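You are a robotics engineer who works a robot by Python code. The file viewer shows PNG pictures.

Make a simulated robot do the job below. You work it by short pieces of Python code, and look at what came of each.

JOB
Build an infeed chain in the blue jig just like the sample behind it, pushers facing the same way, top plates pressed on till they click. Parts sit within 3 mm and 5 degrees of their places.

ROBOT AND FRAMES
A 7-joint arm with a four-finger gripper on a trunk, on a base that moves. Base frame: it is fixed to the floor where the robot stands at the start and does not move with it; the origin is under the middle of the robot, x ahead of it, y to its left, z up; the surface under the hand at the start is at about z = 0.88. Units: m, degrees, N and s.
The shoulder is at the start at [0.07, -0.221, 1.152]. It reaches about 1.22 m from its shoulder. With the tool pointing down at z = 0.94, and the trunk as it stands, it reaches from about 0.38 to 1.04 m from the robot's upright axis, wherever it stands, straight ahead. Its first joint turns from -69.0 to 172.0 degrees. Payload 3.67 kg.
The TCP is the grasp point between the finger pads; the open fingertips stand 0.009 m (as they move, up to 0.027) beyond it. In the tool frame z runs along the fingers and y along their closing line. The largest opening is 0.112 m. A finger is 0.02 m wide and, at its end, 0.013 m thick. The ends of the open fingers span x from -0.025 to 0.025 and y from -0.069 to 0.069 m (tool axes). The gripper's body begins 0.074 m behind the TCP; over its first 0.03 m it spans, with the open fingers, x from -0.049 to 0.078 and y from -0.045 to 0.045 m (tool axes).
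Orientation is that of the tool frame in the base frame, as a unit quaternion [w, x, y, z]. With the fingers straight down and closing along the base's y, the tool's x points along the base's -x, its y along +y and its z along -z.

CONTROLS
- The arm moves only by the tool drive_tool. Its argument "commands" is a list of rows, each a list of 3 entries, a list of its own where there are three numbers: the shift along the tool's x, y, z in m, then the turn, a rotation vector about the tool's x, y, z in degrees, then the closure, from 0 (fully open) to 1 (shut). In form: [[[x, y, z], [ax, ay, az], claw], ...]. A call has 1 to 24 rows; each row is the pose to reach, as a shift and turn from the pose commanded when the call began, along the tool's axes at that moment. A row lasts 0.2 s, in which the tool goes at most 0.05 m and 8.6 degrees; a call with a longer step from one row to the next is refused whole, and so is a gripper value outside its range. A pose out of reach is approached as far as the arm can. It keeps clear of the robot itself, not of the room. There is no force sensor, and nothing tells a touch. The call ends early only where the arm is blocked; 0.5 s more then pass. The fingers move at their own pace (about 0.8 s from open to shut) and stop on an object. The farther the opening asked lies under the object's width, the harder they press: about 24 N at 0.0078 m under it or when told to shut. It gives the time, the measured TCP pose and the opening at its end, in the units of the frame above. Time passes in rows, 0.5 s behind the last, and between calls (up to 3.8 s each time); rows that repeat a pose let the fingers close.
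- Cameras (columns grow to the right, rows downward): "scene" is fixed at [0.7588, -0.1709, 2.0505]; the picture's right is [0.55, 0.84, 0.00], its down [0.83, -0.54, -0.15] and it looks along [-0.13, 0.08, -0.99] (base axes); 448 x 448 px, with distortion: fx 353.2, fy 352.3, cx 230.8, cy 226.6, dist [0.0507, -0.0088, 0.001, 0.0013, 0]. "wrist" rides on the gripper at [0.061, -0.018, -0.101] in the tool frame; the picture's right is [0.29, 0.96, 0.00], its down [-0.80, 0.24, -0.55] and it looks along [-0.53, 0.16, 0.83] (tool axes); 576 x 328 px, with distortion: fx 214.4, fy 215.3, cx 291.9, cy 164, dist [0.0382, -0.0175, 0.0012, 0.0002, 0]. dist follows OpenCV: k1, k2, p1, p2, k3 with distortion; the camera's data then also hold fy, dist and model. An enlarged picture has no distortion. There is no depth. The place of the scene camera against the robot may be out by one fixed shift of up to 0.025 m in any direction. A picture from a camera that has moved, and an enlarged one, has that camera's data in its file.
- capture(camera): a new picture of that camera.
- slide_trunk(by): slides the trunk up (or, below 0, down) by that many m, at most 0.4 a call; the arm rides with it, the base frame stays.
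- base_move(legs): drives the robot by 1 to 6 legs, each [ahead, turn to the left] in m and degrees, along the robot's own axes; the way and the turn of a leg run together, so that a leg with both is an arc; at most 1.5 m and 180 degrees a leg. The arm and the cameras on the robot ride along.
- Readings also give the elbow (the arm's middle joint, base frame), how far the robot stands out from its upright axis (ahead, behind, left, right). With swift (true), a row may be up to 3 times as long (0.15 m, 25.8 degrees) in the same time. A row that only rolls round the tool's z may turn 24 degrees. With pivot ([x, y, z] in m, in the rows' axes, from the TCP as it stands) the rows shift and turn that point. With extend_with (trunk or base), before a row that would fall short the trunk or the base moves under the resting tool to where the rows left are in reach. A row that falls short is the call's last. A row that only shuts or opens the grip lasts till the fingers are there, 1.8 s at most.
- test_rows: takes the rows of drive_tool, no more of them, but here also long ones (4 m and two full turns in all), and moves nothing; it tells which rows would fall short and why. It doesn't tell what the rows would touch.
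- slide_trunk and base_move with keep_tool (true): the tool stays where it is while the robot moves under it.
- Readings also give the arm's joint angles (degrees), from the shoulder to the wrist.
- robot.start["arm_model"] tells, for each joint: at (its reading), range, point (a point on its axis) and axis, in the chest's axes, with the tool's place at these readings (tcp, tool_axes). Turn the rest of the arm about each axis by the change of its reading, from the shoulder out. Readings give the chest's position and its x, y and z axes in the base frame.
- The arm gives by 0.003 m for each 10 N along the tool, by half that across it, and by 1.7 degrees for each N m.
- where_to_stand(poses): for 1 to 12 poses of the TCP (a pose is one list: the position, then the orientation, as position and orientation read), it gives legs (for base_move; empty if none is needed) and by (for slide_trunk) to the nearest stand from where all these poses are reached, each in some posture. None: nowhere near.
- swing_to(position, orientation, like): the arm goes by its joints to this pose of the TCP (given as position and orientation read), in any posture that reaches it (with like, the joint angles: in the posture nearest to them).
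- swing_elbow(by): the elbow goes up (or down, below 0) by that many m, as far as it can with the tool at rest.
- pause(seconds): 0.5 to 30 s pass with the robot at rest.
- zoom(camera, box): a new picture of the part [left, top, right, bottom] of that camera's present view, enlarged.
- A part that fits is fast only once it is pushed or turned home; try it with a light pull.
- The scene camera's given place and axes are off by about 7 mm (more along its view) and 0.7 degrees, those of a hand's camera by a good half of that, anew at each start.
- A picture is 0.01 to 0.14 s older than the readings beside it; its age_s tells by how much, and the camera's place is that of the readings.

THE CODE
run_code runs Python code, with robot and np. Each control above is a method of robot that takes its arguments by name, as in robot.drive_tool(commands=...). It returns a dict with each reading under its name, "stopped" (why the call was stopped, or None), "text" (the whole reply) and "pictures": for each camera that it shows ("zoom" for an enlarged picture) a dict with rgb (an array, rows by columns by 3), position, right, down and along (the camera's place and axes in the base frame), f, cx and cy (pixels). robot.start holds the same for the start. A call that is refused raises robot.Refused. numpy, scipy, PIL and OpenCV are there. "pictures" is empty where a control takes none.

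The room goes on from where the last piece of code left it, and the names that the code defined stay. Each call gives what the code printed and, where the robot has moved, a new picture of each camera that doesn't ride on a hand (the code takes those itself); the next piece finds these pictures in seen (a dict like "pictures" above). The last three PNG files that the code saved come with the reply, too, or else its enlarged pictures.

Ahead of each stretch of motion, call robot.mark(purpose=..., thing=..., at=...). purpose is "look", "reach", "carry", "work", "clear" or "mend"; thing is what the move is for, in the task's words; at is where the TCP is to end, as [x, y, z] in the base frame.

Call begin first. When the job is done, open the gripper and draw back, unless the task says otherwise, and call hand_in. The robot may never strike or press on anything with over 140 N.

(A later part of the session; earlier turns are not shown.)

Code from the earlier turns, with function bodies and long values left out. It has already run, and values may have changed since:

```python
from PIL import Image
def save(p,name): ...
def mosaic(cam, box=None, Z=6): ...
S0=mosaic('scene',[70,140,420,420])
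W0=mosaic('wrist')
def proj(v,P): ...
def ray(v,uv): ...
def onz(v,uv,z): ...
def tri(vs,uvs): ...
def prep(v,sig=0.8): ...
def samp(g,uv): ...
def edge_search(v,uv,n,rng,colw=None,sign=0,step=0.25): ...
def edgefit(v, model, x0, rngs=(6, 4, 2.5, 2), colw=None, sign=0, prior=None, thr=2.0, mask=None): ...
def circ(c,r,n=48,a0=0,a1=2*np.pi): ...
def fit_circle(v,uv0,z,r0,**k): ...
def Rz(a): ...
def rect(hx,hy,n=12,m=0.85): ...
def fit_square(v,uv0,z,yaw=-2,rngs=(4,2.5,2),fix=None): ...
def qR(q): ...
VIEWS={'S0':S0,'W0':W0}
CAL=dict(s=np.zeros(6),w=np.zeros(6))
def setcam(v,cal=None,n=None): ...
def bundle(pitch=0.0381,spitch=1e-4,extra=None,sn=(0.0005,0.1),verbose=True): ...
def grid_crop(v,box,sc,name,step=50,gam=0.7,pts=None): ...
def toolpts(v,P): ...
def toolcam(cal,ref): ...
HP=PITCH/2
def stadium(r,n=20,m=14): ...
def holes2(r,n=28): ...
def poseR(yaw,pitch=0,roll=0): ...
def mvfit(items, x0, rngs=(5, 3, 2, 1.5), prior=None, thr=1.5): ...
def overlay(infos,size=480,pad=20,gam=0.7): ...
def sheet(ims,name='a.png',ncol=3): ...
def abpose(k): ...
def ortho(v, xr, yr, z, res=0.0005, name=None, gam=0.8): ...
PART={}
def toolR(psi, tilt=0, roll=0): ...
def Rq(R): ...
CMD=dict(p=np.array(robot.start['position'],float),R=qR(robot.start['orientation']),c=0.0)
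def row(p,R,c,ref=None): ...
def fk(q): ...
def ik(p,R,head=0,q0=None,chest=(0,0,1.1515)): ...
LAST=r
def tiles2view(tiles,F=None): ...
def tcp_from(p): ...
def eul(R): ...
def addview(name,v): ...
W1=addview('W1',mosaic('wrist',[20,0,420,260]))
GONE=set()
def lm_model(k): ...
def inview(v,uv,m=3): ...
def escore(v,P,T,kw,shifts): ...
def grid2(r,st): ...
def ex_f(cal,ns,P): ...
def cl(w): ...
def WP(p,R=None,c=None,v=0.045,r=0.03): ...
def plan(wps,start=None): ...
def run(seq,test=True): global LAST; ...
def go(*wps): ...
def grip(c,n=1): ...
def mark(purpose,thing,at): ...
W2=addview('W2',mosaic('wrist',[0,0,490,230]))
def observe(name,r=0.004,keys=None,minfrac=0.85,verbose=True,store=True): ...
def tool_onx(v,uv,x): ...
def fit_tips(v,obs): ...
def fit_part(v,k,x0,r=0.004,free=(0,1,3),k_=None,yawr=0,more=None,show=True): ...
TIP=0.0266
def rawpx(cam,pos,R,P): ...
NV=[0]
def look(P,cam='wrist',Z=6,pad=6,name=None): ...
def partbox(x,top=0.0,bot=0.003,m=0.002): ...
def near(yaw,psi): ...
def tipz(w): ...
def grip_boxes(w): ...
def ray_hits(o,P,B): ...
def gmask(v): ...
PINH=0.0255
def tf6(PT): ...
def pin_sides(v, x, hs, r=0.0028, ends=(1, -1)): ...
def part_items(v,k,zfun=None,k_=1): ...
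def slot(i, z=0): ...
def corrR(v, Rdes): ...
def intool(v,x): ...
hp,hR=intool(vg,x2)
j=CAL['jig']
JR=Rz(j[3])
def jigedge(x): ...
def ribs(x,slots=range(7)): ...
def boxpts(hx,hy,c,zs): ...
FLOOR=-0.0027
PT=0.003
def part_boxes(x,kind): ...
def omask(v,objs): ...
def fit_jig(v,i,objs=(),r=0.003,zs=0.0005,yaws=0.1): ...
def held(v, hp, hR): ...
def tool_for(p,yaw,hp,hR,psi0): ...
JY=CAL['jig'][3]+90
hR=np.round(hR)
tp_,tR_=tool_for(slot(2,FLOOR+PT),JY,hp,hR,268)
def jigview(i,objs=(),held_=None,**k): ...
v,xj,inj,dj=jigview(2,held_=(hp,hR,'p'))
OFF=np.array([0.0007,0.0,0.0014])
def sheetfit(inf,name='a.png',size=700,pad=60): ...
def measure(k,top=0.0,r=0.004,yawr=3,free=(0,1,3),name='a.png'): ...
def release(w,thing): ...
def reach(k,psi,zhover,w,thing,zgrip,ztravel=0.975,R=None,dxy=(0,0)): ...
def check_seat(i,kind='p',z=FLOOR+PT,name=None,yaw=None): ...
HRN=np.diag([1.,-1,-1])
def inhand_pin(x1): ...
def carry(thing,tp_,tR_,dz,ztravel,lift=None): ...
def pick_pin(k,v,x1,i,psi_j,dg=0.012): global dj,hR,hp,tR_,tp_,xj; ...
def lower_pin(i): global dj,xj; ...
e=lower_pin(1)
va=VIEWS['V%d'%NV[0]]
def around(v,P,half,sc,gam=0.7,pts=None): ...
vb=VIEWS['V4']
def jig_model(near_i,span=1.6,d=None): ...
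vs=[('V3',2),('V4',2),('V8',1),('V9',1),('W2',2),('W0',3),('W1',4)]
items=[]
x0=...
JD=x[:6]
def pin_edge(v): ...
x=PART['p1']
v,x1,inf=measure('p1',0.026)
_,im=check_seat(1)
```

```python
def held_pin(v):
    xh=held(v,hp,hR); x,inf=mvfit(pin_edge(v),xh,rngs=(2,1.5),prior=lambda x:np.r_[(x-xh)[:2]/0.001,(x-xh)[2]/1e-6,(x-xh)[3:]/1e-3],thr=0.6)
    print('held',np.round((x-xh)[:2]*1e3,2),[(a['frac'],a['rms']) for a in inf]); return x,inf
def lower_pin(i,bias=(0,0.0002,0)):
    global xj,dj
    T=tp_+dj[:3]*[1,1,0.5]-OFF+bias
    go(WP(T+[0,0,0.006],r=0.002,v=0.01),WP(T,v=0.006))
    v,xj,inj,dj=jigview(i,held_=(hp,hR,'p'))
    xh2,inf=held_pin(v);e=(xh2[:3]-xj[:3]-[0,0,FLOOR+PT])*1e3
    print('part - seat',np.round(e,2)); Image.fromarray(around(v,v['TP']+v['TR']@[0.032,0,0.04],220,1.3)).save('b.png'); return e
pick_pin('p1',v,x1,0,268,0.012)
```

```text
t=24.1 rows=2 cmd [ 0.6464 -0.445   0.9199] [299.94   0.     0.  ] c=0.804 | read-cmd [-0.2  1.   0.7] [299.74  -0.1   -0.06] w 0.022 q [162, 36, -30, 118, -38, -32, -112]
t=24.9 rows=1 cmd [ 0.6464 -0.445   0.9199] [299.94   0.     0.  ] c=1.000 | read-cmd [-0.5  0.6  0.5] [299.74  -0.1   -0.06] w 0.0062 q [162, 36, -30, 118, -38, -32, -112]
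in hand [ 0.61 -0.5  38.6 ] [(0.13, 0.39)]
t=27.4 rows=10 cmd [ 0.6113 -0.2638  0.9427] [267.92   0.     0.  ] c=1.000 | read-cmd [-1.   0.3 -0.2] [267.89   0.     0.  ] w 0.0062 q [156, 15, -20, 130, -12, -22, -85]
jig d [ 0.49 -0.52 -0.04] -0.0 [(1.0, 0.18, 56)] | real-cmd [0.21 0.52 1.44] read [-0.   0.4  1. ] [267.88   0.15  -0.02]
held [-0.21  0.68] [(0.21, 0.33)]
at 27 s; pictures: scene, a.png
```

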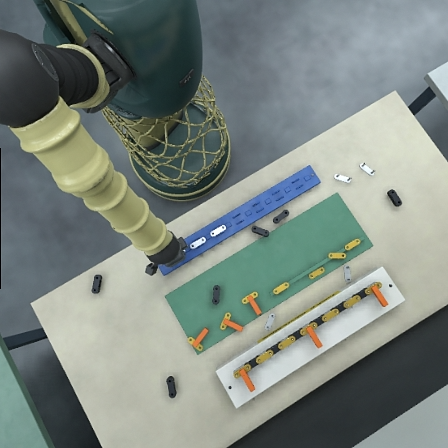

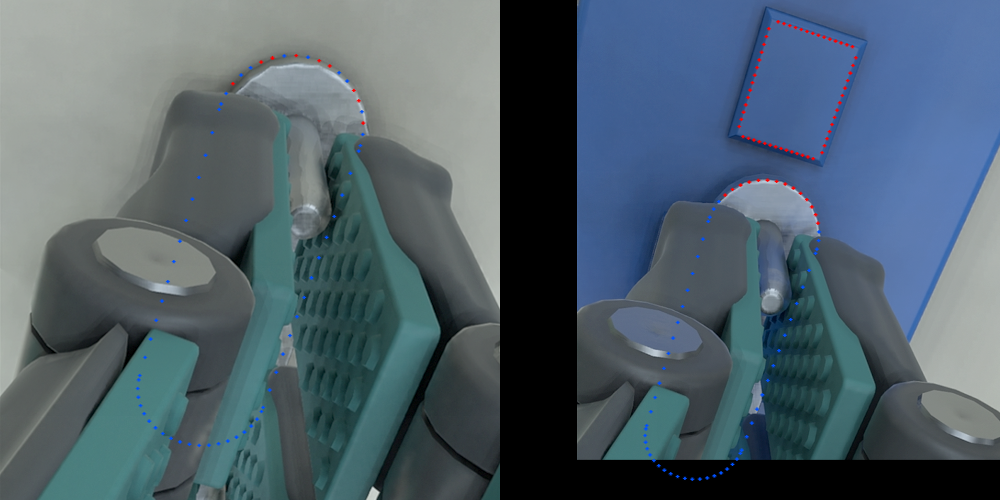

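```python
def update_held_pin(v,i,psi_j):
    global hp,tp_,tR_
    xh=held(v,hp,hR); it=pin_edge(v)[0]; G=np.array([[a,0,0] for a in np.arange(-0.002,0.00201,0.0001)])@v['TR'].T
    sc=escore(v,*it[1](xh),dict(sign=-1,cap=40),G); hp=hp+G[sc.argmax()]@v['TR']
    x,inf=held_pin(v); hp=intool(v,x)[0]; print('hp',np.round(hp*1e3,2)); hp[1]=0
    tp_,tR_=tool_for(slot(i,FLOOR+PT),JY,hp,hR,psi_j); return inf
update_held_pin(VIEWS['V%d'%NV[0]],0,268)
e=lower_pin(0)
```

```text
held [-0.24  0.02] [(0.21, 0.28)]
hp [ 0.01  0.24 38.6 ]
t=28.3 rows=2 cmd [ 0.6118 -0.2647  0.9337] [267.92   0.     0.  ] c=1.000 | read-cmd [-0.8  0.5 -0.5] [267.89   0.     0.  ] w 0.0062 q [155, 15, -20, 130, -12, -21, -84]
jig d [ 0.15 -0.25 -0.04] 0.0 [(1.0, 0.22, 56)] | real-cmd [0.55 0.25 1.44] read [ 0.5 -0.6  1.2] [267.92   0.2   -0.12]
held [-0.24  0.  ] [(0.21, 0.28)]
part - seat [ 0.02 -0.21  0.02]
at 28 s; pictures: scene, b.png
```

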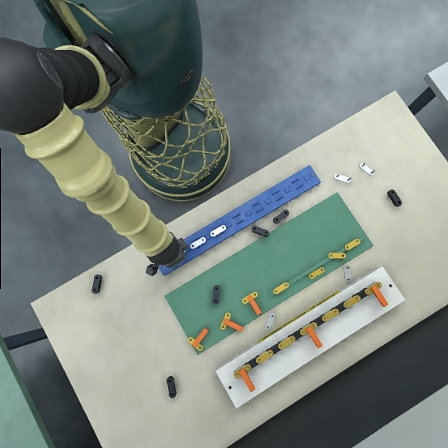

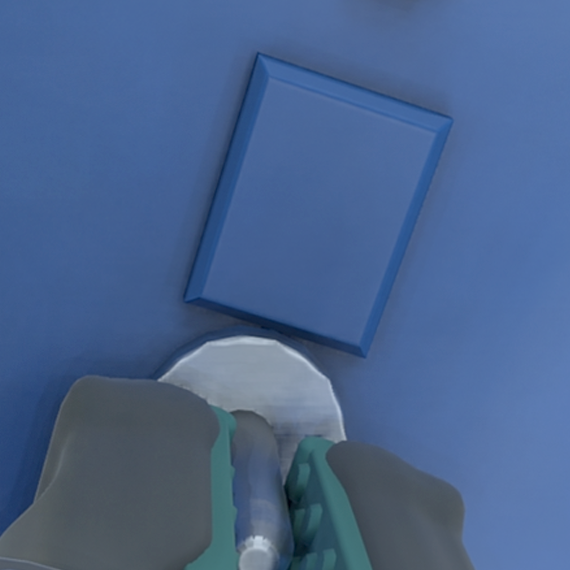

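```python
for a,b in [((1117,1208),(728,590)),((1121,1217),(717,619)),((1604,903),(1031,665)),((1617,907),(1034,696))]:
    b=np.array(b)*2+.5;P=tri([S0,W0],[a,b]);print(P,(P-j[:3])@Rz(CAL['jig'][3]),np.round(proj(S0,P)[0]-a,1))
JR=Rz(CAL['jig'][3]);j=CAL['jig']
for a,b in [((870,1385),(57,497)),((1860,757),(1221,1030)),((876,1360),(165,463)),((954,1476),(86,619))]:
    b=np.array(b)*4/3;P=tri([S0,W1],[a,b]);print(P,(P-j[:3])@JR,np.round(proj(S0,P)[0]-a,1))
for k in ('p4','p5','k2','k3','t2','t3','t1','t4'): print(k,(PART[k][:3]-j[:3])@JR,PART[k][3]-j[3])
sheet([around(S0,PART['p4'][:3],110,3),around(S0,PART['p5'][:3],110,3),around(W2,PART['p4'][:3],330,1)],'a.png',3)
```

```text
[ 0.9762 -0.1981  0.8834] [ 0.3615 -0.1488 -0.0128] [ 2.8 -1.7]
[ 0.9738 -0.1984  0.9232] [ 0.3591 -0.1493  0.0269] [ 1.7 -1. ]
[0.9883 0.1053 0.8824] [ 0.3626  0.1548 -0.0138] [ 0.2 -0.3]
[0.9859 0.0998 0.9235] [0.3604 0.1492 0.0273] [ 0. -0.]
[ 0.9712 -0.3484  0.9272] [ 0.362  -0.2993  0.0309] [-0.7 -0.1]
[0.9929 0.2502 0.9238] [0.362  0.2998 0.0276] [-0.5  0.5]
[ 0.9711 -0.347   0.8793] [ 0.3619 -0.2978 -0.0169] [-0.8 -0.1]
[ 1.0291 -0.3361  0.9308] [ 0.4194 -0.2849  0.0346] [-0.1 -0. ]
p4 [ 0.3302 -0.084  -0.0135] -56.09856854948759
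p5 [ 0.3307  0.2078 -0.0135] -28.7011407538772
k2 [0.0703 0.0402 0.0053] 36.67479432547853
k3 [0.0648 0.1243 0.0022] 95.74274498461952
t2 [ 0.2787  0.1239 -0.0076] 88.88867748803051
t3 [0.2648 0.2078 0.0003] 59.199719072819455
t1 [ 0.2598 -0.0001  0.0003] 90.07694406938317
t4 [0.2599 0.2698 0.0003] 89.81193832461425
at 28 s; pictures: a.png
```

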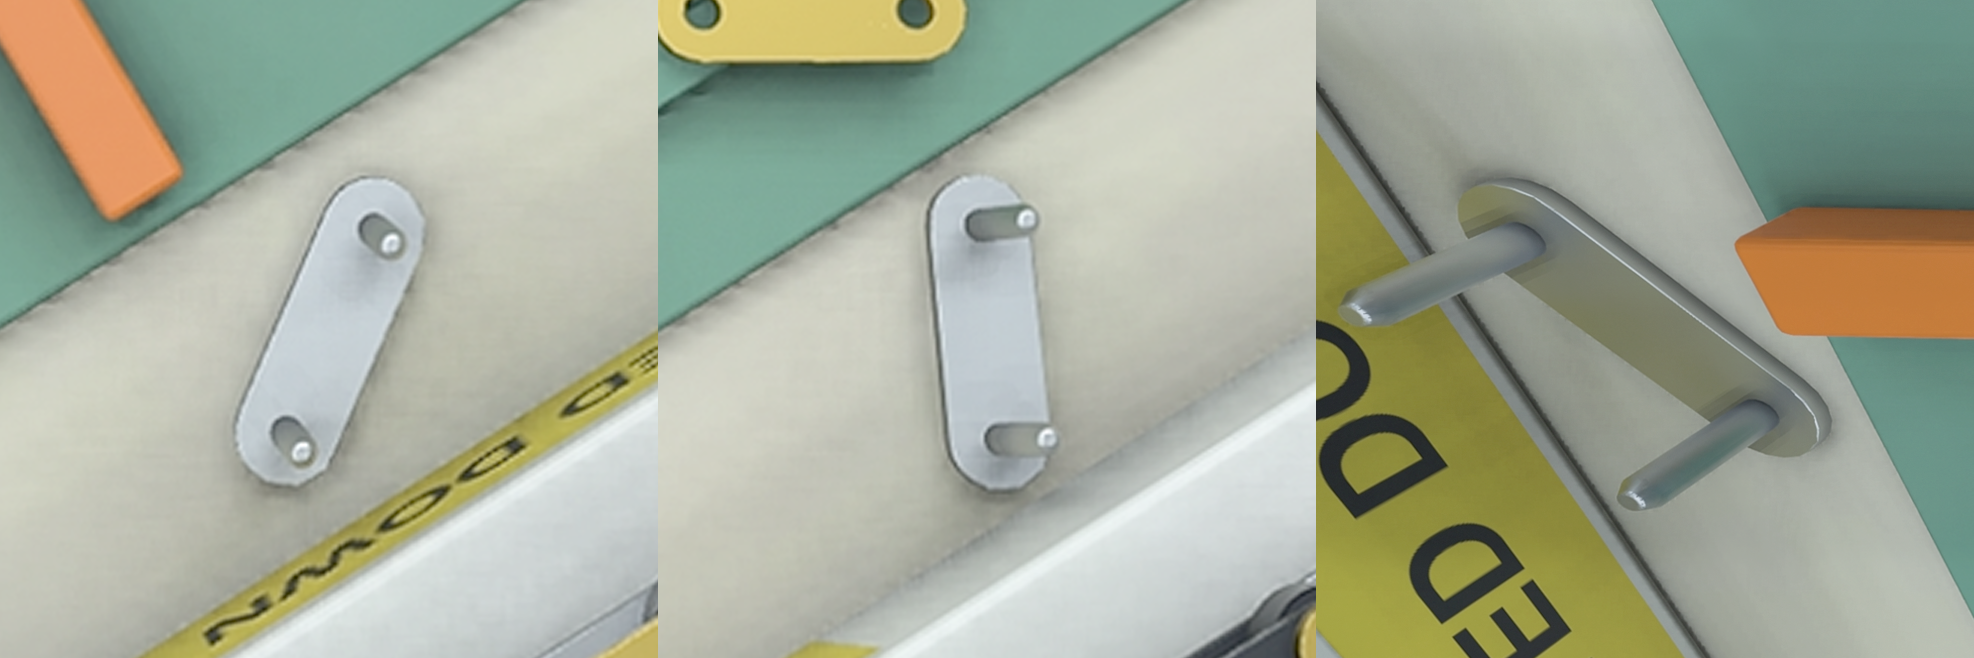

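```python
_look=look
def look(P,cam='wrist',**k):
    robot.capture(camera=cam)   # lets everything come to rest first
    return _look(P,cam,**k)
release(0.02,'pin plate')
x=PART['p4'];psi=near(x[3],300);ax=toolR(psi)[:,0]
reach('p4',psi,x[2]+PINH+0.012+TIP,0.013,'pin plate',x[2]+0.014+TIP,dxy=-0.014*ax[:2]+[-0.001,0])
v,x1,inf=measure('p4',0.026)
_,im=check_seat(0);sheet([im],'c.png',1)
save(robot.capture(camera='wrist')['pictures']['wrist'],'b.png')
```

```text
t=28.9 rows=1 cmd [ 0.6118 -0.2647  0.9337] [267.92   0.     0.  ] c=0.821 | read-cmd [ 0.2 -1.1  1.8] [267.89   0.     0.  ] w 0.0198 q [155, 15, -20, 130, -12, -22, -85]
t=31.9 rows=12 cmd [ 0.9382 -0.1202  0.9454] [301.82   0.     0.  ] c=0.884 | read-cmd [0.  1.6 0. ] [301.59  -0.26  -0.01] w 0.0141 q [130, 16, 3, 80, -17, -51, -106]
p4 at [  0.9476  -0.1319   0.8827 -57.8265   0.       0.    ] d [ 0.36  0.25 -0.  ] [0.35 0.   0.  ] [(0.65, 0.34)] vis [0.65] read [0.5 0.5 1.3] [301.69  -0.18  -0.1 ]
seat 0 across -0.28 along -1.24 yaw -4.18 [(0.16, 0.38)]
at 32 s; pictures: scene, a.png, c.png, b.png
```

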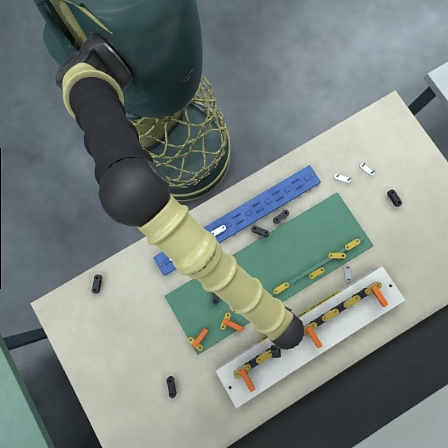

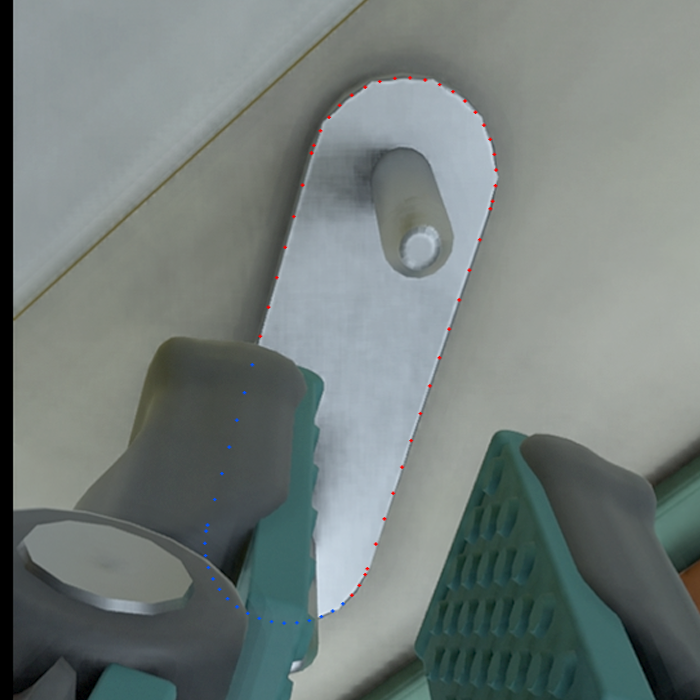

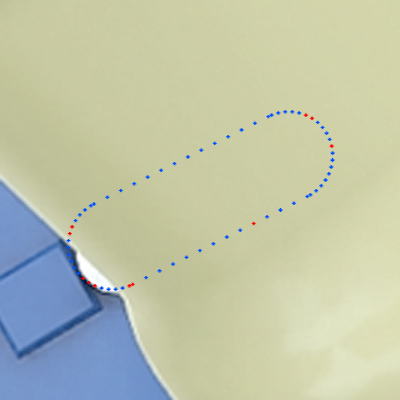

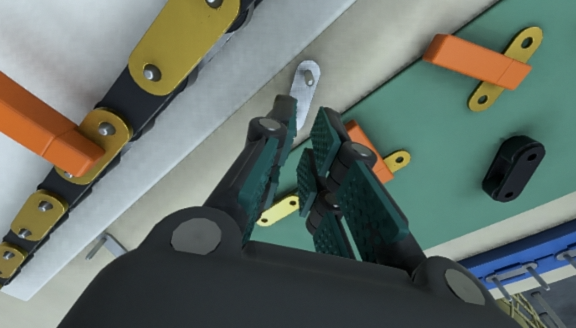

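```python
vp4=v;xp4=x1
# yellow line on the block's face, from the overlay picture
uvs=np.concatenate([i['uv'] for i in inf]); c=(uvs.min(0)+uvs.max(0))/2; h=(uvs.max(0)-uvs.min(0)).max()/2+60; sc=350/h
for q in ((20,316),(364,2)):
    uv=(np.array(q)-350)/sc+c
    print([np.round((onz(v,uv,z)[0]-j[:3])@JR,4) for z in (0.884,0.925)])
print('cam',(v['position']-j[:3])@JR,'part',(x1[:3]-j[:3])@JR)
SV=addview('SV',mosaic('wrist',[0,0,260,290]));SV['w']=0.0141;SV['n']=v['n'].copy();setcam(SV)
Image.fromarray(SV['rgb']).save('a.png')
```

```text
[array([ 0.3553, -0.0634, -0.0122]), array([ 0.3598, -0.0756,  0.0288])]
[array([ 0.3554, -0.106 , -0.0122]), array([ 0.3599, -0.1076,  0.0288])]
cam [ 0.3734 -0.1122  0.1522] part [ 0.3306 -0.0837 -0.0135]
at 32 s; pictures: a.png
```

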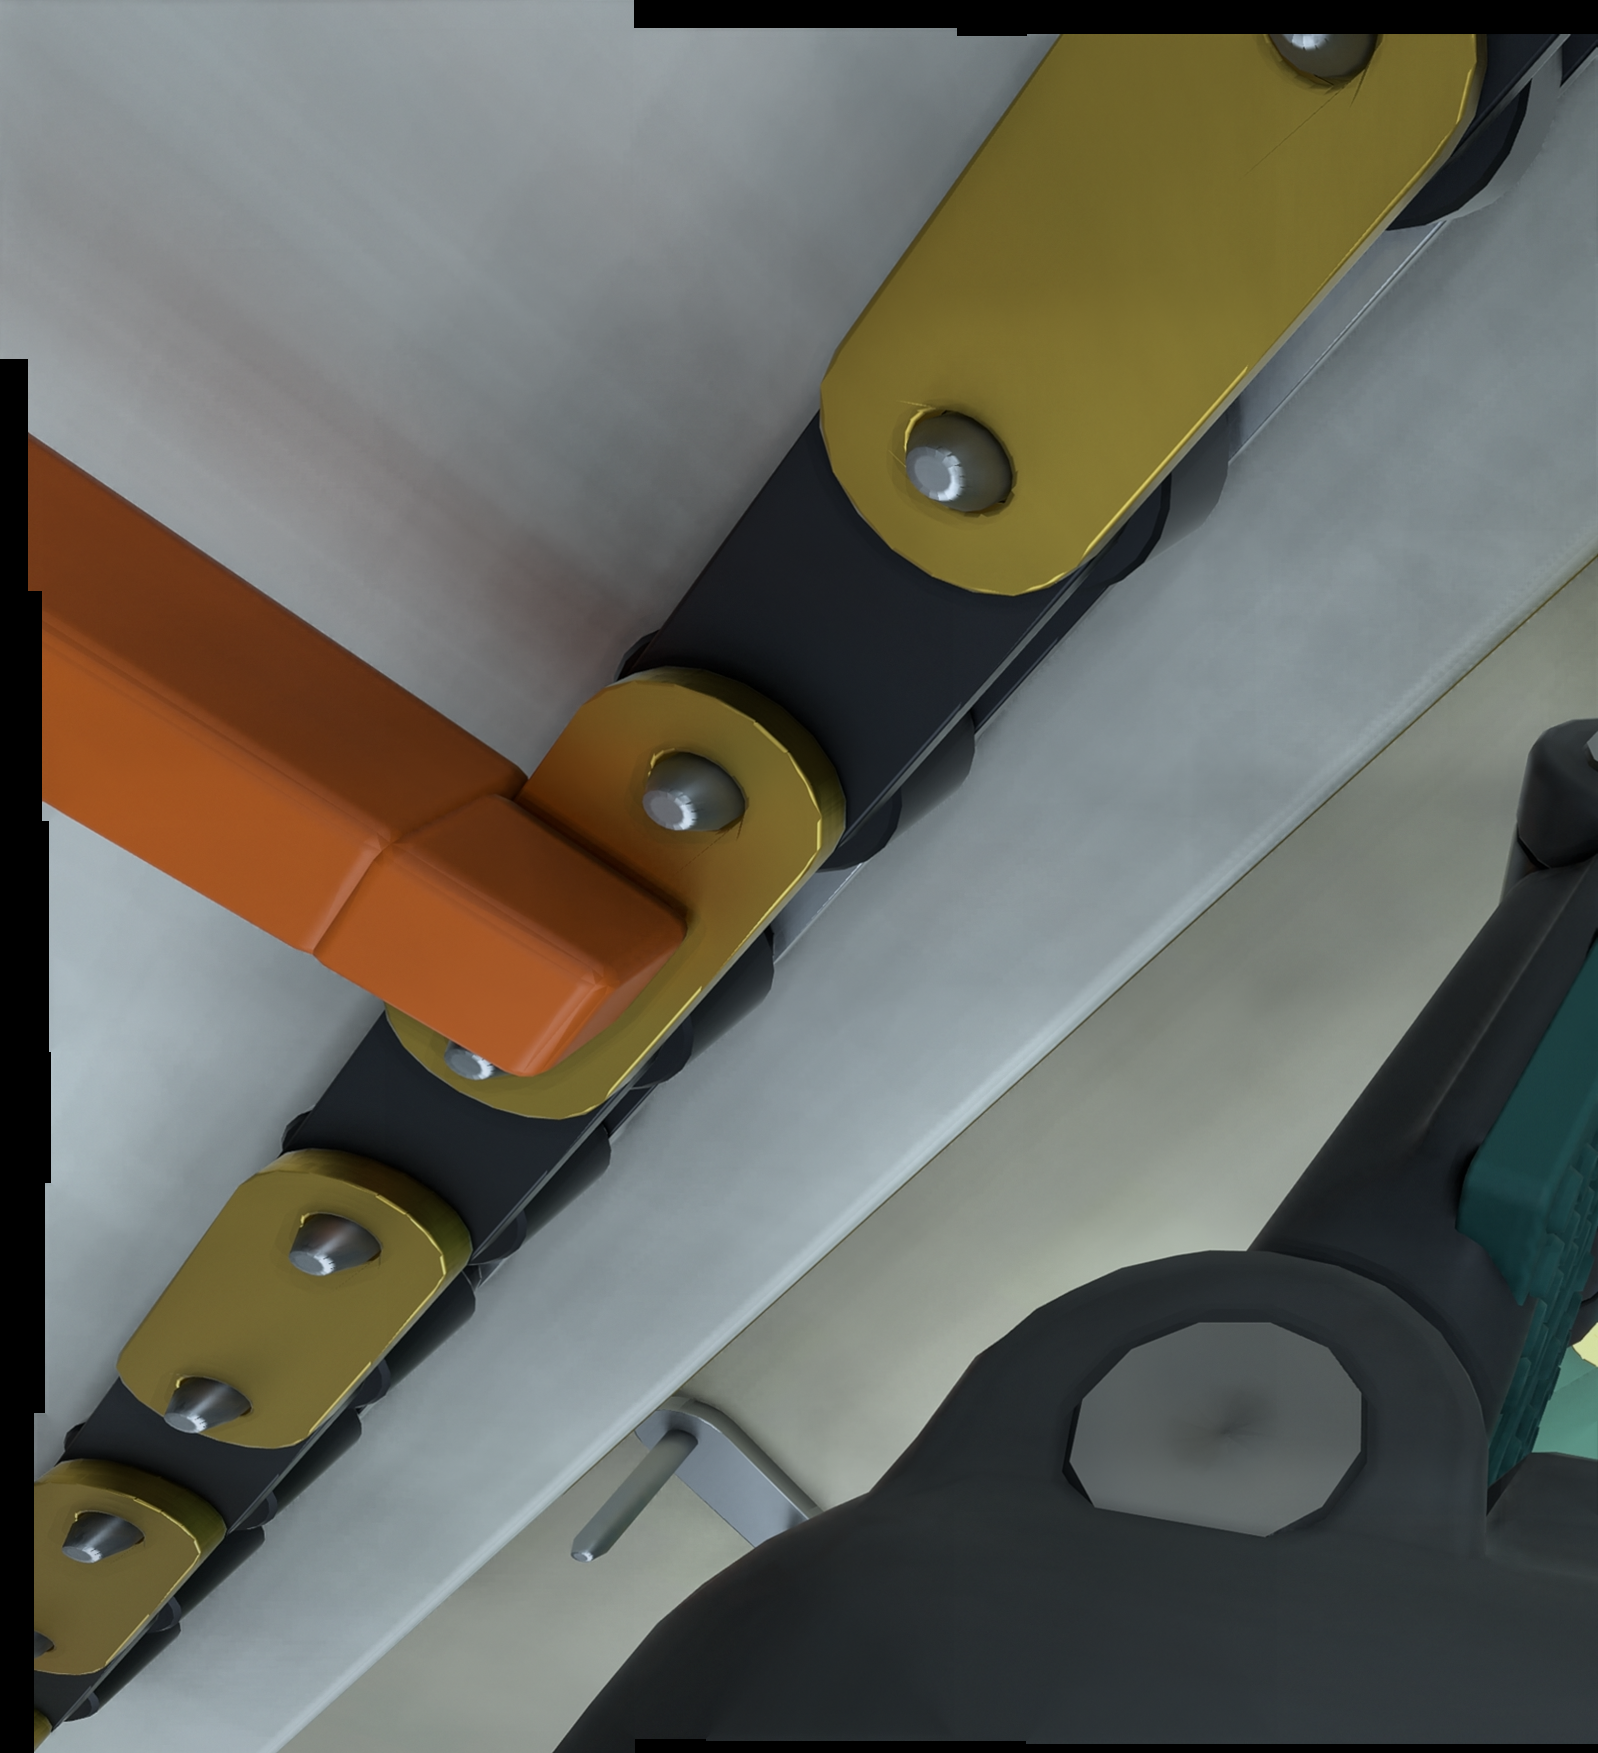

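```python
def pick_pin(k,v,x1,i,psi_j,dg=0.012,off=(0,0),lift=None):
    global hp,hR,tp_,tR_,xj,dj
    PART[k]=x1; psi=eul(CMD['R'])[0]; psi+=near(x1[3],psi)-eul(v['TR'])[0]; R=toolR(psi)
    go(WP(np.array([x1[0],x1[1],x1[2]+dg+TIP])+R@[off[0],off[1],0]-OFF,R,v=0.012 if off[0] else 0.02)); grip(1.0)
    assert 0.004<LAST['grip_width']<0.0075
    hp=np.array([-off[0],0,dg+TIP]);hR=HRN
    vg=look(partbox(x1,0.012));vg['w']=LAST['grip_width'];inf=update_held_pin(vg,i,psi_j); im=overlay(inf,500,pad=60)
    assert abs(hp[0]+off[0])<0.0021; GONE.add(k)
    carry('pin plate',tp_,tR_,0.009,0.985,lift=None if lift is None else np.r_[CMD['p'][:2]+lift,0.985])
    v,xj,inj,dj=jigview(i,held_=(hp,hR,'p')); inf=update_held_pin(v,i,psi_j)
    sheet([im,overlay(inf+inj,500,pad=30)],'a.png',2)
pick_pin('p4',vp4,xp4,3,268,0.014,off=(-0.0037,0.0018),lift=np.array([-0.008,0]))
```

```text
t=33.0 rows=3 cmd [ 0.9434 -0.1297  0.9219] [302.3   0.    0. ] c=0.884 | read-cmd [-0.3  0.4 -0.6] [302.2   -0.16   0.04] w 0.0141 q [128, 17, 3, 79, -17, -49, -106]
t=33.5 rows=1 cmd [ 0.9434 -0.1297  0.9219] [302.3   0.    0. ] c=1.000 | read-cmd [ 0.4  0.6 -1.3] [302.2   -0.16   0.04] w 0.0061 q [128, 17, 3, 79, -17, -50, -106]
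held [-0.22 -0.04] [(0.28, 0.32)]
hp [ 3.01  0.21 40.6 ]
t=36.3 rows=12 cmd [ 0.6197 -0.0332  0.9447] [267.92   0.     0.  ] c=1.000 | read-cmd [-0.   1.4 -0.4] [267.73  -0.16  -0.  ] w 0.0061 q [151, -1, 2, 126, 0, -24, -69]
jig d [ 0.22 -0.4   0.63] -0.0 [(0.96, 0.31, 98)] | real-cmd [0.48 0.4  0.77] read [0.6 1.2 0.5] [267.72  -0.25   0.01]
held [-0.12  0.05] [(0.29, 0.31)]
hp [ 2.96  0.12 40.6 ]
at 36 s; pictures: scene, a.png
```

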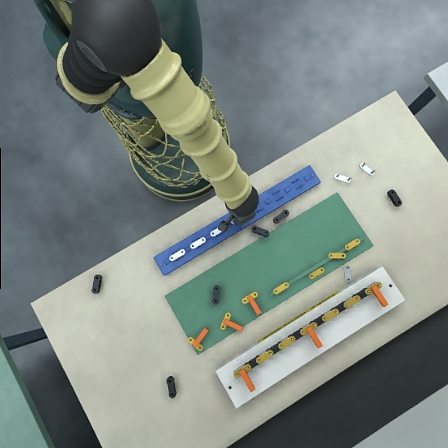

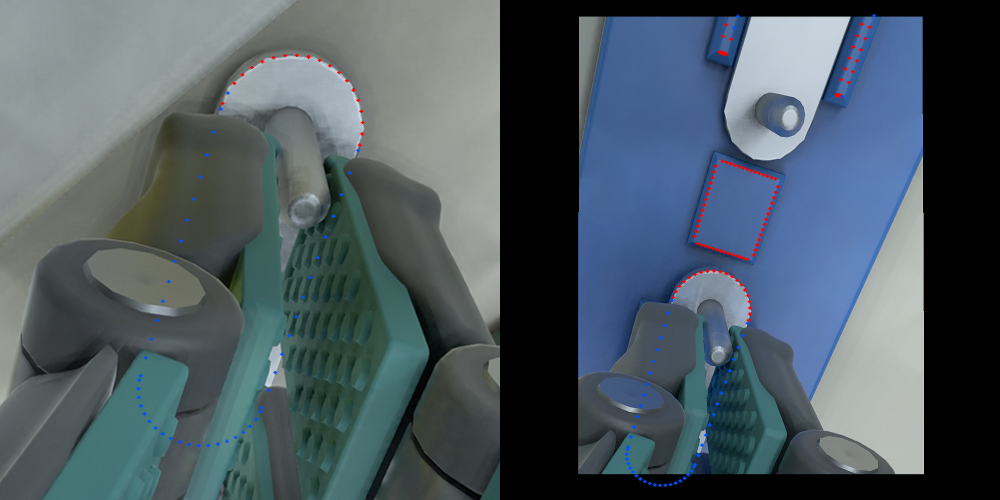

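```python
e=lower_pin(3,bias=(0,0.0001,-0.0005))
assert np.abs(e[:2]).max()<0.8 and abs(e[2])<1.0
OFF=np.array([0.0004,0.0004,0.0012])
release(0.02,'pin plate')
x=PART['p5'];psi=near(x[3],300);ax=toolR(psi)[:,0]
reach('p5',psi,x[2]+PINH+0.012+TIP,0.012,'pin plate',x[2]+0.014+TIP,dxy=-0.014*ax[:2])
v,x1,inf=measure('p5',0.026)
print('part',(x1[:3]-j[:3])@JR)
sheet([check_seat(i)[1] for i in (0,3)],'c.png',2)
```

```text
t=37.1 rows=2 cmd [ 0.6199 -0.0335  0.9355] [267.92   0.     0.  ] c=1.000 | read-cmd [0.5 0.7 0.2] [267.73  -0.16  -0.  ] w 0.0061 q [150, -1, 2, 126, -1, -23, -69]
jig d [-0.06 -0.25  0.17] 0.11 [(0.96, 0.32, 98)] | real-cmd [0.76 0.25 1.23] read [0.2 0.3 1.6] [267.81  -0.23   0.05]
held [-0.12 -0.04] [(0.29, 0.3)]
part - seat [ 0.19  0.07 -0.37]
t=37.6 rows=1 cmd [ 0.6199 -0.0335  0.9355] [267.92   0.     0.  ] c=0.821 | read-cmd [ 0.7  0.5 -0. ] [267.73  -0.24   0.08] w 0.0203 q [150, -1, 2, 126, -1, -23, -69]
t=40.8 rows=12 cmd [0.9459 0.1662 0.9456] [329.22   0.     0.  ] c=0.893 | read-cmd [-0.5  0.3 -0.6] [329.26   0.03  -0.11] w 0.0123 q [119, 1, 19, 62, -20, -60, -115]
p5 at [  0.9575   0.1604   0.8827 -30.6525  -0.      -0.    ] d [-0.89  0.99  0.  ] [ 0.13 -0.   -0.  ] [(0.34, 0.37)] vis [0.6] read [0.5 0.1 0.8] [329.23   0.09  -0.06]
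part [ 0.3298  0.2088 -0.0135]
seat 0 across -0.20 along -0.34 yaw -0.06 [(1.0, 0.16)]
seat 3 across 0.11 along 0.05 yaw -0.15 [(1.0, 0.19)]
at 41 s; pictures: scene, b.png, a.png, c.png
```

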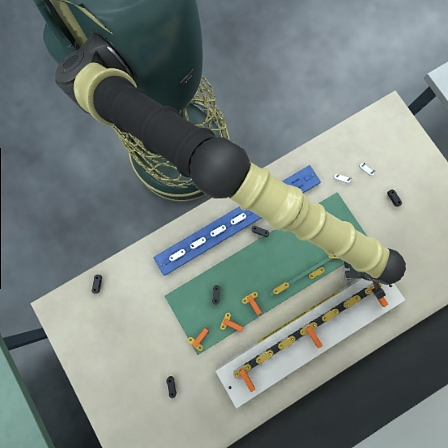

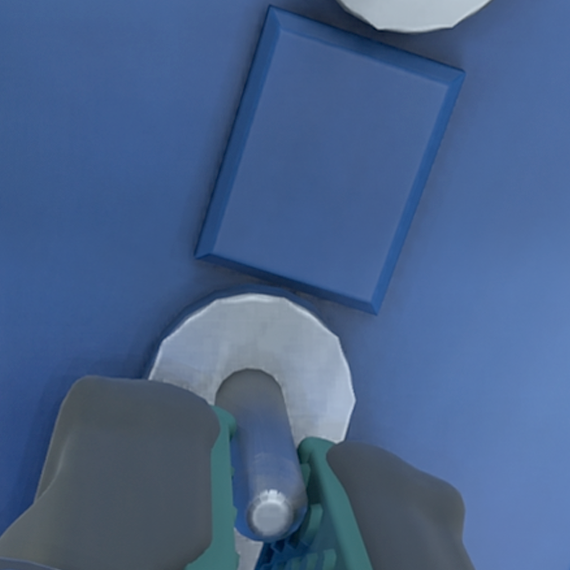

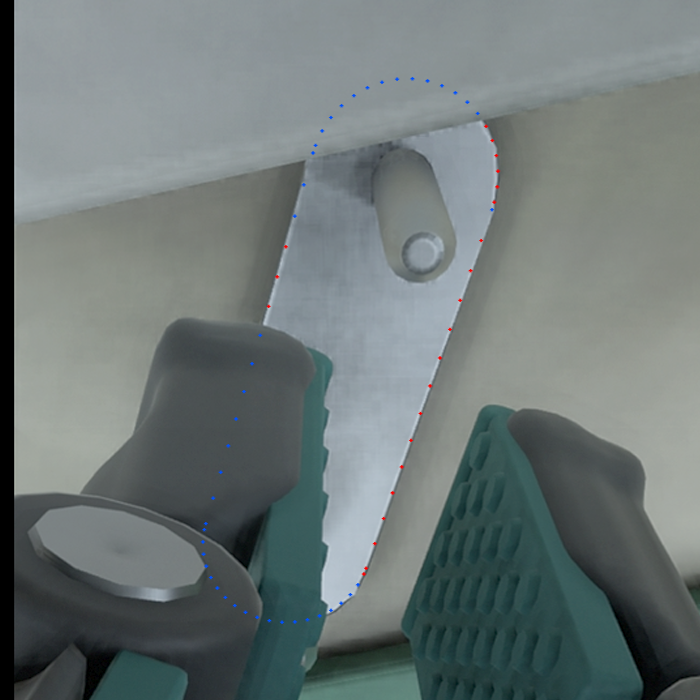

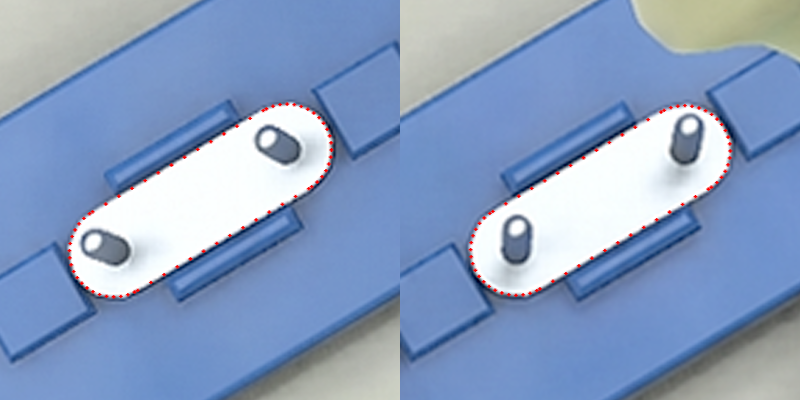

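```python
def ov2uv(inf,q,size=700,pad=60):
    uvs=np.concatenate([i['uv'] for i in inf]); c=(uvs.min(0)+uvs.max(0))/2; h=(uvs.max(0)-uvs.min(0)).max()/2+pad; return (np.array(q)-size/2)/(size/2/h)+c
tip=onz(v,ov2uv(inf,(422,253)),x1[2]+PINH)[0];print(tip,x1[:3]+poseR(x1[3])@[HP,0,PINH])
for q in ((20,222),(699,73)): print((onz(v,ov2uv(inf,q),0.929)[0]-j[:3])@JR)
# same check on the previous plate
print(onz(vp4,ov2uv([dict(uv=proj(vp4,tf6(stadium(0.00885))(xp4)[0]))],(420,245)),xp4[2]+PINH)[0],xp4[:3]+poseR(xp4[3])@[HP,0,PINH])
```

```text
[0.9736 0.1507 0.9082] [0.9738 0.1507 0.9082]
[0.3594 0.2268 0.0328]
[0.3591 0.1807 0.0328]
[ 0.9578 -0.1481  0.9082] [ 0.9578 -0.148   0.9082]
at 41 s; pictures: none, as the robot has not moved
```

```python
pick_pin('p5',v,x1,4,268,0.014,off=(-0.0044,0.001),lift=np.array([-0.012,0]))
```

```text
t=41.7 rows=3 cmd [0.9528 0.1614 0.9221] [329.33   0.     0.  ] c=0.893 | read-cmd [-0.4  0.6  0.3] [329.26   0.11   0.03] w 0.0123 q [118, 2, 18, 61, -20, -59, -116]
t=42.3 rows=1 cmd [0.9528 0.1614 0.9221] [329.33   0.     0.  ] c=1.000 | read-cmd [-0.2  0.4 -0. ] [329.26   0.11   0.03] w 0.0059 q [117, 2, 18, 61, -20, -59, -116]
held [0.04 0.18] [(0.09, 0.28)]
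hp [ 5.24 -0.18 40.6 ]
t=45.4 rows=13 cmd [0.6229 0.0447 0.9449] [267.92   0.     0.  ] c=1.000 | read-cmd [-0.9  0.6  0.6] [267.65  -0.08   0.08] w 0.0059 q [149, -6, 8, 122, 2, -27, -64]
jig d [-0.27  0.06 -0.09] 0.21 [(0.99, 0.28, 92)] | real-cmd [0.67 0.34 1.29] read [ 1.   0.  -0.1] [267.8   -0.05  -0.02]
held [0.03 0.04] [(0.29, 0.31)]
hp [ 4.6  -0.02 40.6 ]
at 45 s; pictures: scene, a.png
```

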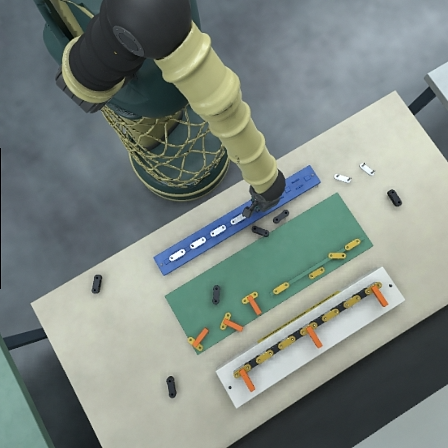

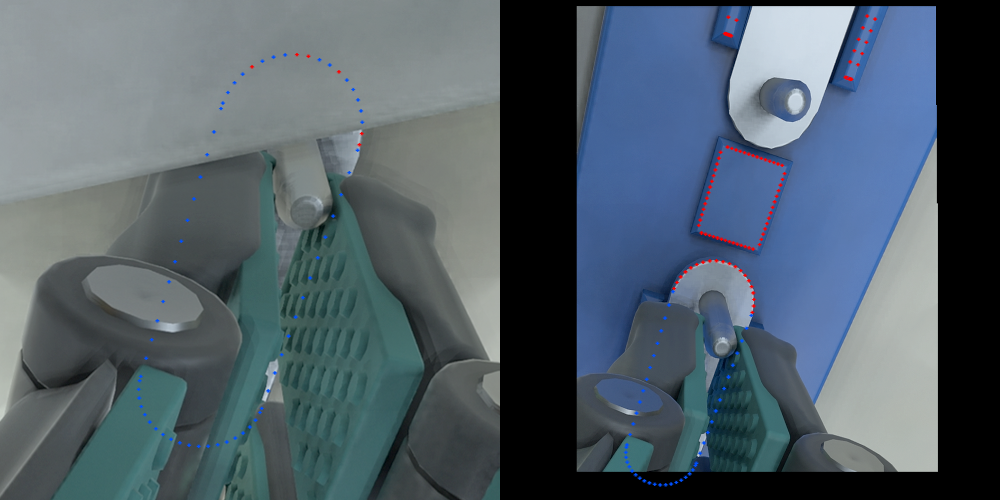

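```python
e=lower_pin(4,bias=(-0.0002,0.0,-0.0004))
assert np.abs(e[:2]).max()<0.8 and abs(e[2])<1.0
release(0.02,'pin plate')
x=PART['p6'];psi=near(x[3],240)
reach('p6',psi,x[2]+PINH+0.012+TIP,0.02,'pin plate',x[2]+0.012+TIP)
v,x1,inf=measure('p6',0.026)
sheet([check_seat(i)[1] for i in (4,)],'c.png',1)
```

```text
t=46.3 rows=2 cmd [0.6224 0.0441 0.9355] [267.92   0.     0.  ] c=1.000 | read-cmd [0.5 2.2 1. ] [267.65   0.     0.  ] w 0.0059 q [149, -6, 8, 122, 3, -26, -65]
jig d [-0.88 -0.31 -0.65] 0.02 [(0.96, 0.3, 92)] | real-cmd [1.28 0.71 1.85] read [1.7 1.4 1.6] [267.62  -0.05   0.  ]
held [ 0.   -0.03] [(0.29, 0.28)]
part - seat [0.39 0.37 0.2 ]
t=46.9 rows=1 cmd [0.6224 0.0441 0.9355] [267.92   0.     0.  ] c=0.821 | read-cmd [0.8 1.9 0.7] [267.65   0.     0.  ] w 0.0202 q [148, -6, 8, 122, 3, -26, -65]
t=51.8 rows=10 cmd [0.6928 0.3318 0.9456] [218.04   0.     0.  ] c=0.821 | read-cmd [-0.  -0.5 -0.5] [218.07  -0.07  -0.22] w 0.0202 q [130, -7, 33, 88, -27, -48, 24]
p6 at [ 0.6925  0.3332  0.8827 38.218   0.      0.    ] d [-0.66  1.05 -0.  ] [0.18 0.   0.  ] [(0.57, 0.29)] vis [0.68] read [0.5 0.1 1. ] [218.1   -0.12  -0.2 ]
seat 4 across 0.45 along 0.43 yaw -0.08 [(0.97, 0.21)]
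at 52 s; pictures: scene, b.png, a.png, c.png
```

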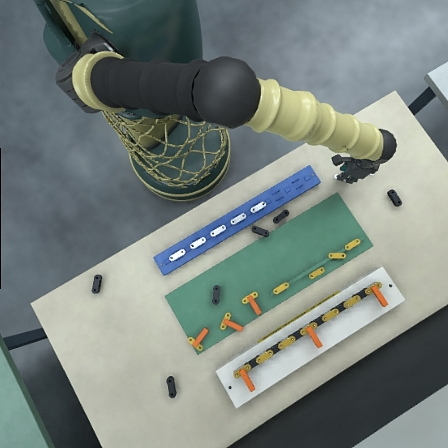

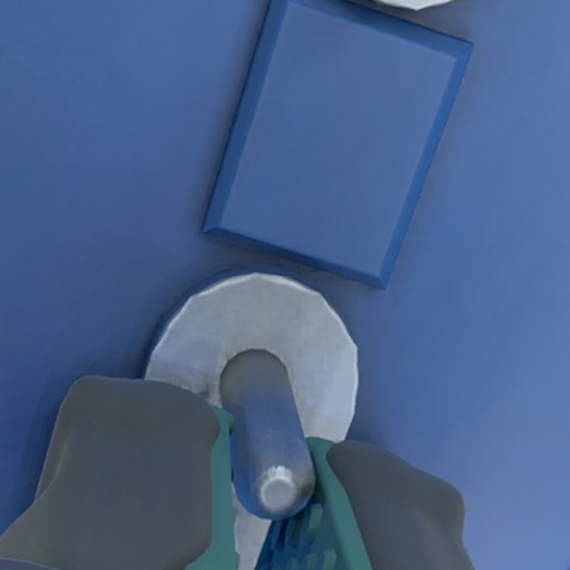

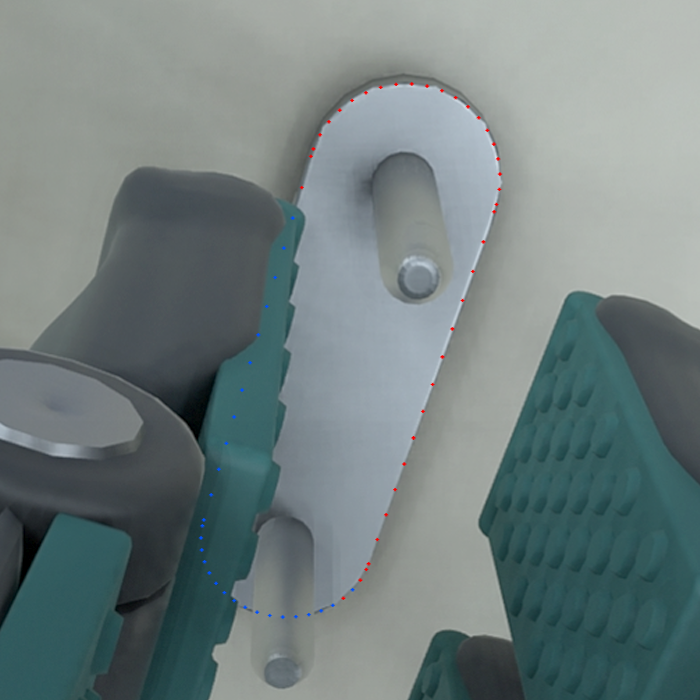

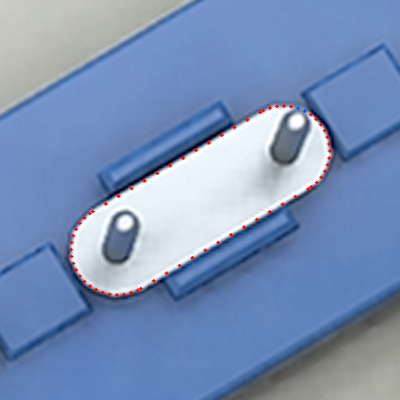

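```python
pick_pin('p6',v,x1,5,268,0.012)
```

```text
t=52.8 rows=2 cmd [0.6921 0.3328 0.9201] [218.16   0.     0.  ] c=0.821 | read-cmd [-0.  -1.1  0.6] [218.07  -0.07  -0.22] w 0.0202 q [129, -8, 32, 88, -27, -46, 24]
t=53.6 rows=1 cmd [0.6921 0.3328 0.9201] [218.16   0.     0.  ] c=1.000 | read-cmd [ 0.3 -1.   0.3] [218.17  -0.07  -0.22] w 0.0061 q [129, -8, 32, 88, -27, -46, 24]
held [-0.02  0.13] [(0.21, 0.27)]
hp [ 0.23  0.12 38.6 ]
t=56.9 rows=11 cmd [0.6254 0.1158 0.9429] [267.92   0.     0.  ] c=1.000 | read-cmd [-0.4 -0.5  0.3] [267.73  -0.17   0.16] w 0.0061 q [138, 14, 32, 117, -50, -42, -13]
jig d [-0.76  0.51 -0.3 ] 0.0 [(0.98, 0.36, 104)] | real-cmd [ 1.16 -0.11  1.5 ] read [ 1.8 -0.1  0.2] [267.73  -0.13   0.19]
held [-0.08  0.07] [(0.21, 0.27)]
hp [ 0.27  0.09 38.6 ]
at 57 s; pictures: scene, a.png
```

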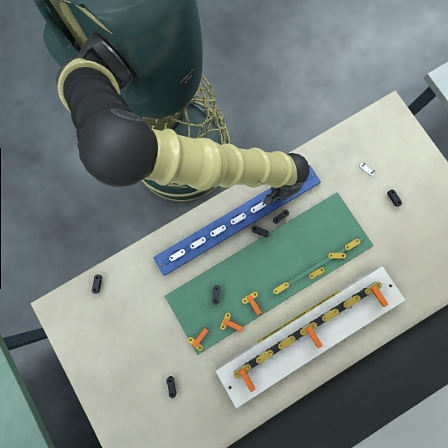

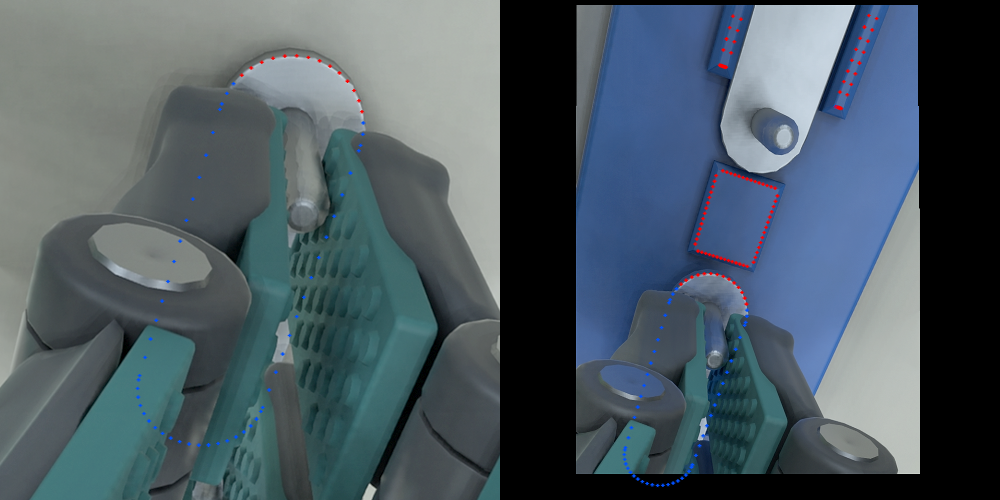

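```python
e=lower_pin(5,bias=(-0.0002,0.0002,-0.0004))
assert np.abs(e[:2]).max()<0.8 and abs(e[2])<1.0
release(0.02,'pin plate')
x=PART['p7'];psi=near(x[3],220)
reach('p7',psi,x[2]+PINH+0.012+TIP,0.02,'pin plate',x[2]+0.012+TIP)
v,x1,inf=measure('p7',0.026)
sheet([check_seat(i)[1] for i in (5,)],'c.png',1)
```

```text
t=57.8 rows=2 cmd [0.6245 0.1165 0.9334] [267.92   0.     0.  ] c=1.000 | read-cmd [-0.4  0.5 -0.1] [267.73  -0.17   0.16] w 0.0061 q [137, 14, 31, 117, -50, -40, -13]
jig d [-0.65  0.26 -0.4 ] 0.02 [(0.92, 0.37, 100)] | real-cmd [1.05 0.14 1.6 ] read [0.5 1.3 2.1] [267.76  -0.13   0.01]
held [-0.11 -0.01] [(0.21, 0.25)]
part - seat [-0.42  0.53 -0.16]
t=58.3 rows=1 cmd [0.6245 0.1165 0.9334] [267.92   0.     0.  ] c=0.821 | read-cmd [ 0.   0.2 -0.4] [267.73  -0.17   0.16] w 0.0198 q [137, 14, 31, 117, -50, -40, -13]
t=61.4 rows=13 cmd [0.7127 0.4174 0.9456] [196.66   0.     0.  ] c=0.821 | read-cmd [ 1.1  2.1 -0.2] [196.44  -0.03  -0.23] w 0.0198 q [125, -14, 33, 73, -23, -55, 44]
p7 at [ 0.712   0.4175  0.8827 16.6808  0.      0.    ] d [-1.01 -0.33  0.  ] [0.03 0.   0.  ] [(0.6, 0.31)] vis [0.65] read [0.6 0.5 0.2] [196.54   0.04  -0.16]
seat 5 across -0.11 along 0.40 yaw -0.22 [(0.96, 0.18)]
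at 61 s; pictures: scene, b.png, a.png, c.png
```

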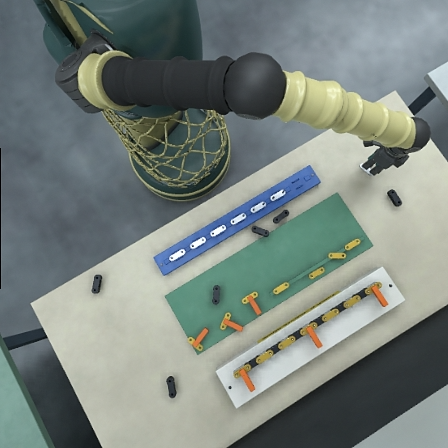

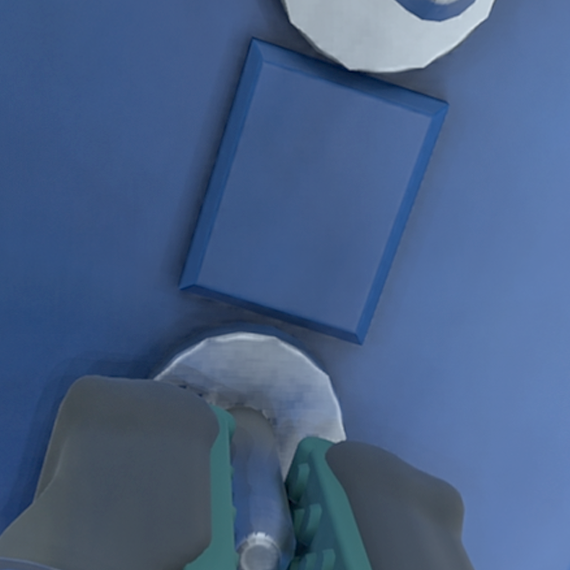

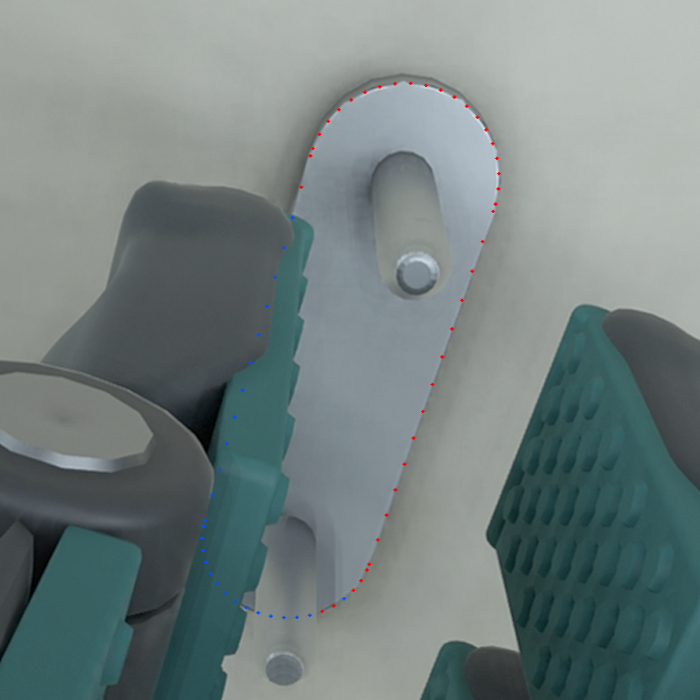

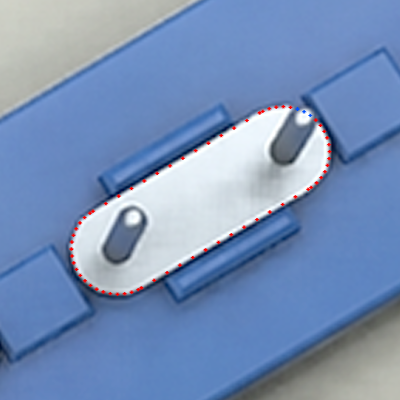

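```python
pick_pin('p7',v,x1,6,268,0.012)
```

```text
t=62.2 rows=2 cmd [0.7116 0.4171 0.9201] [196.8   0.    0. ] c=0.821 | read-cmd [-0.2  1.1 -0.2] [196.55   0.1   -0.13] w 0.0198 q [124, -15, 32, 74, -23, -53, 44]
t=62.7 rows=1 cmd [0.7116 0.4171 0.9201] [196.8   0.    0. ] c=1.000 | read-cmd [-0.1  1.1 -0.6] [196.55   0.1   -0.13] w 0.0061 q [124, -15, 32, 74, -23, -53, 44]
held [0.02 0.18] [(0.21, 0.27)]
hp [-0.07  0.16 38.6 ]
t=65.9 rows=14 cmd [0.6282 0.1915 0.9429] [267.92   0.     0.  ] c=1.000 | read-cmd [-0.9 -0.5 -1.6] [267.73  -0.16  -0.  ] w 0.0061 q [133, 10, 38, 110, -50, -45, -10]
jig d [-0.88  1.45  0.74] -0.01 [(0.98, 0.34, 104)] | real-cmd [ 1.28 -1.05  0.46] read [1.8 0.3 1.1] [267.66  -0.17  -0.03]
held [-0.06 -0.  ] [(0.21, 0.21)]
hp [-0.06  0.06 38.6 ]
at 66 s; pictures: scene, a.png
```

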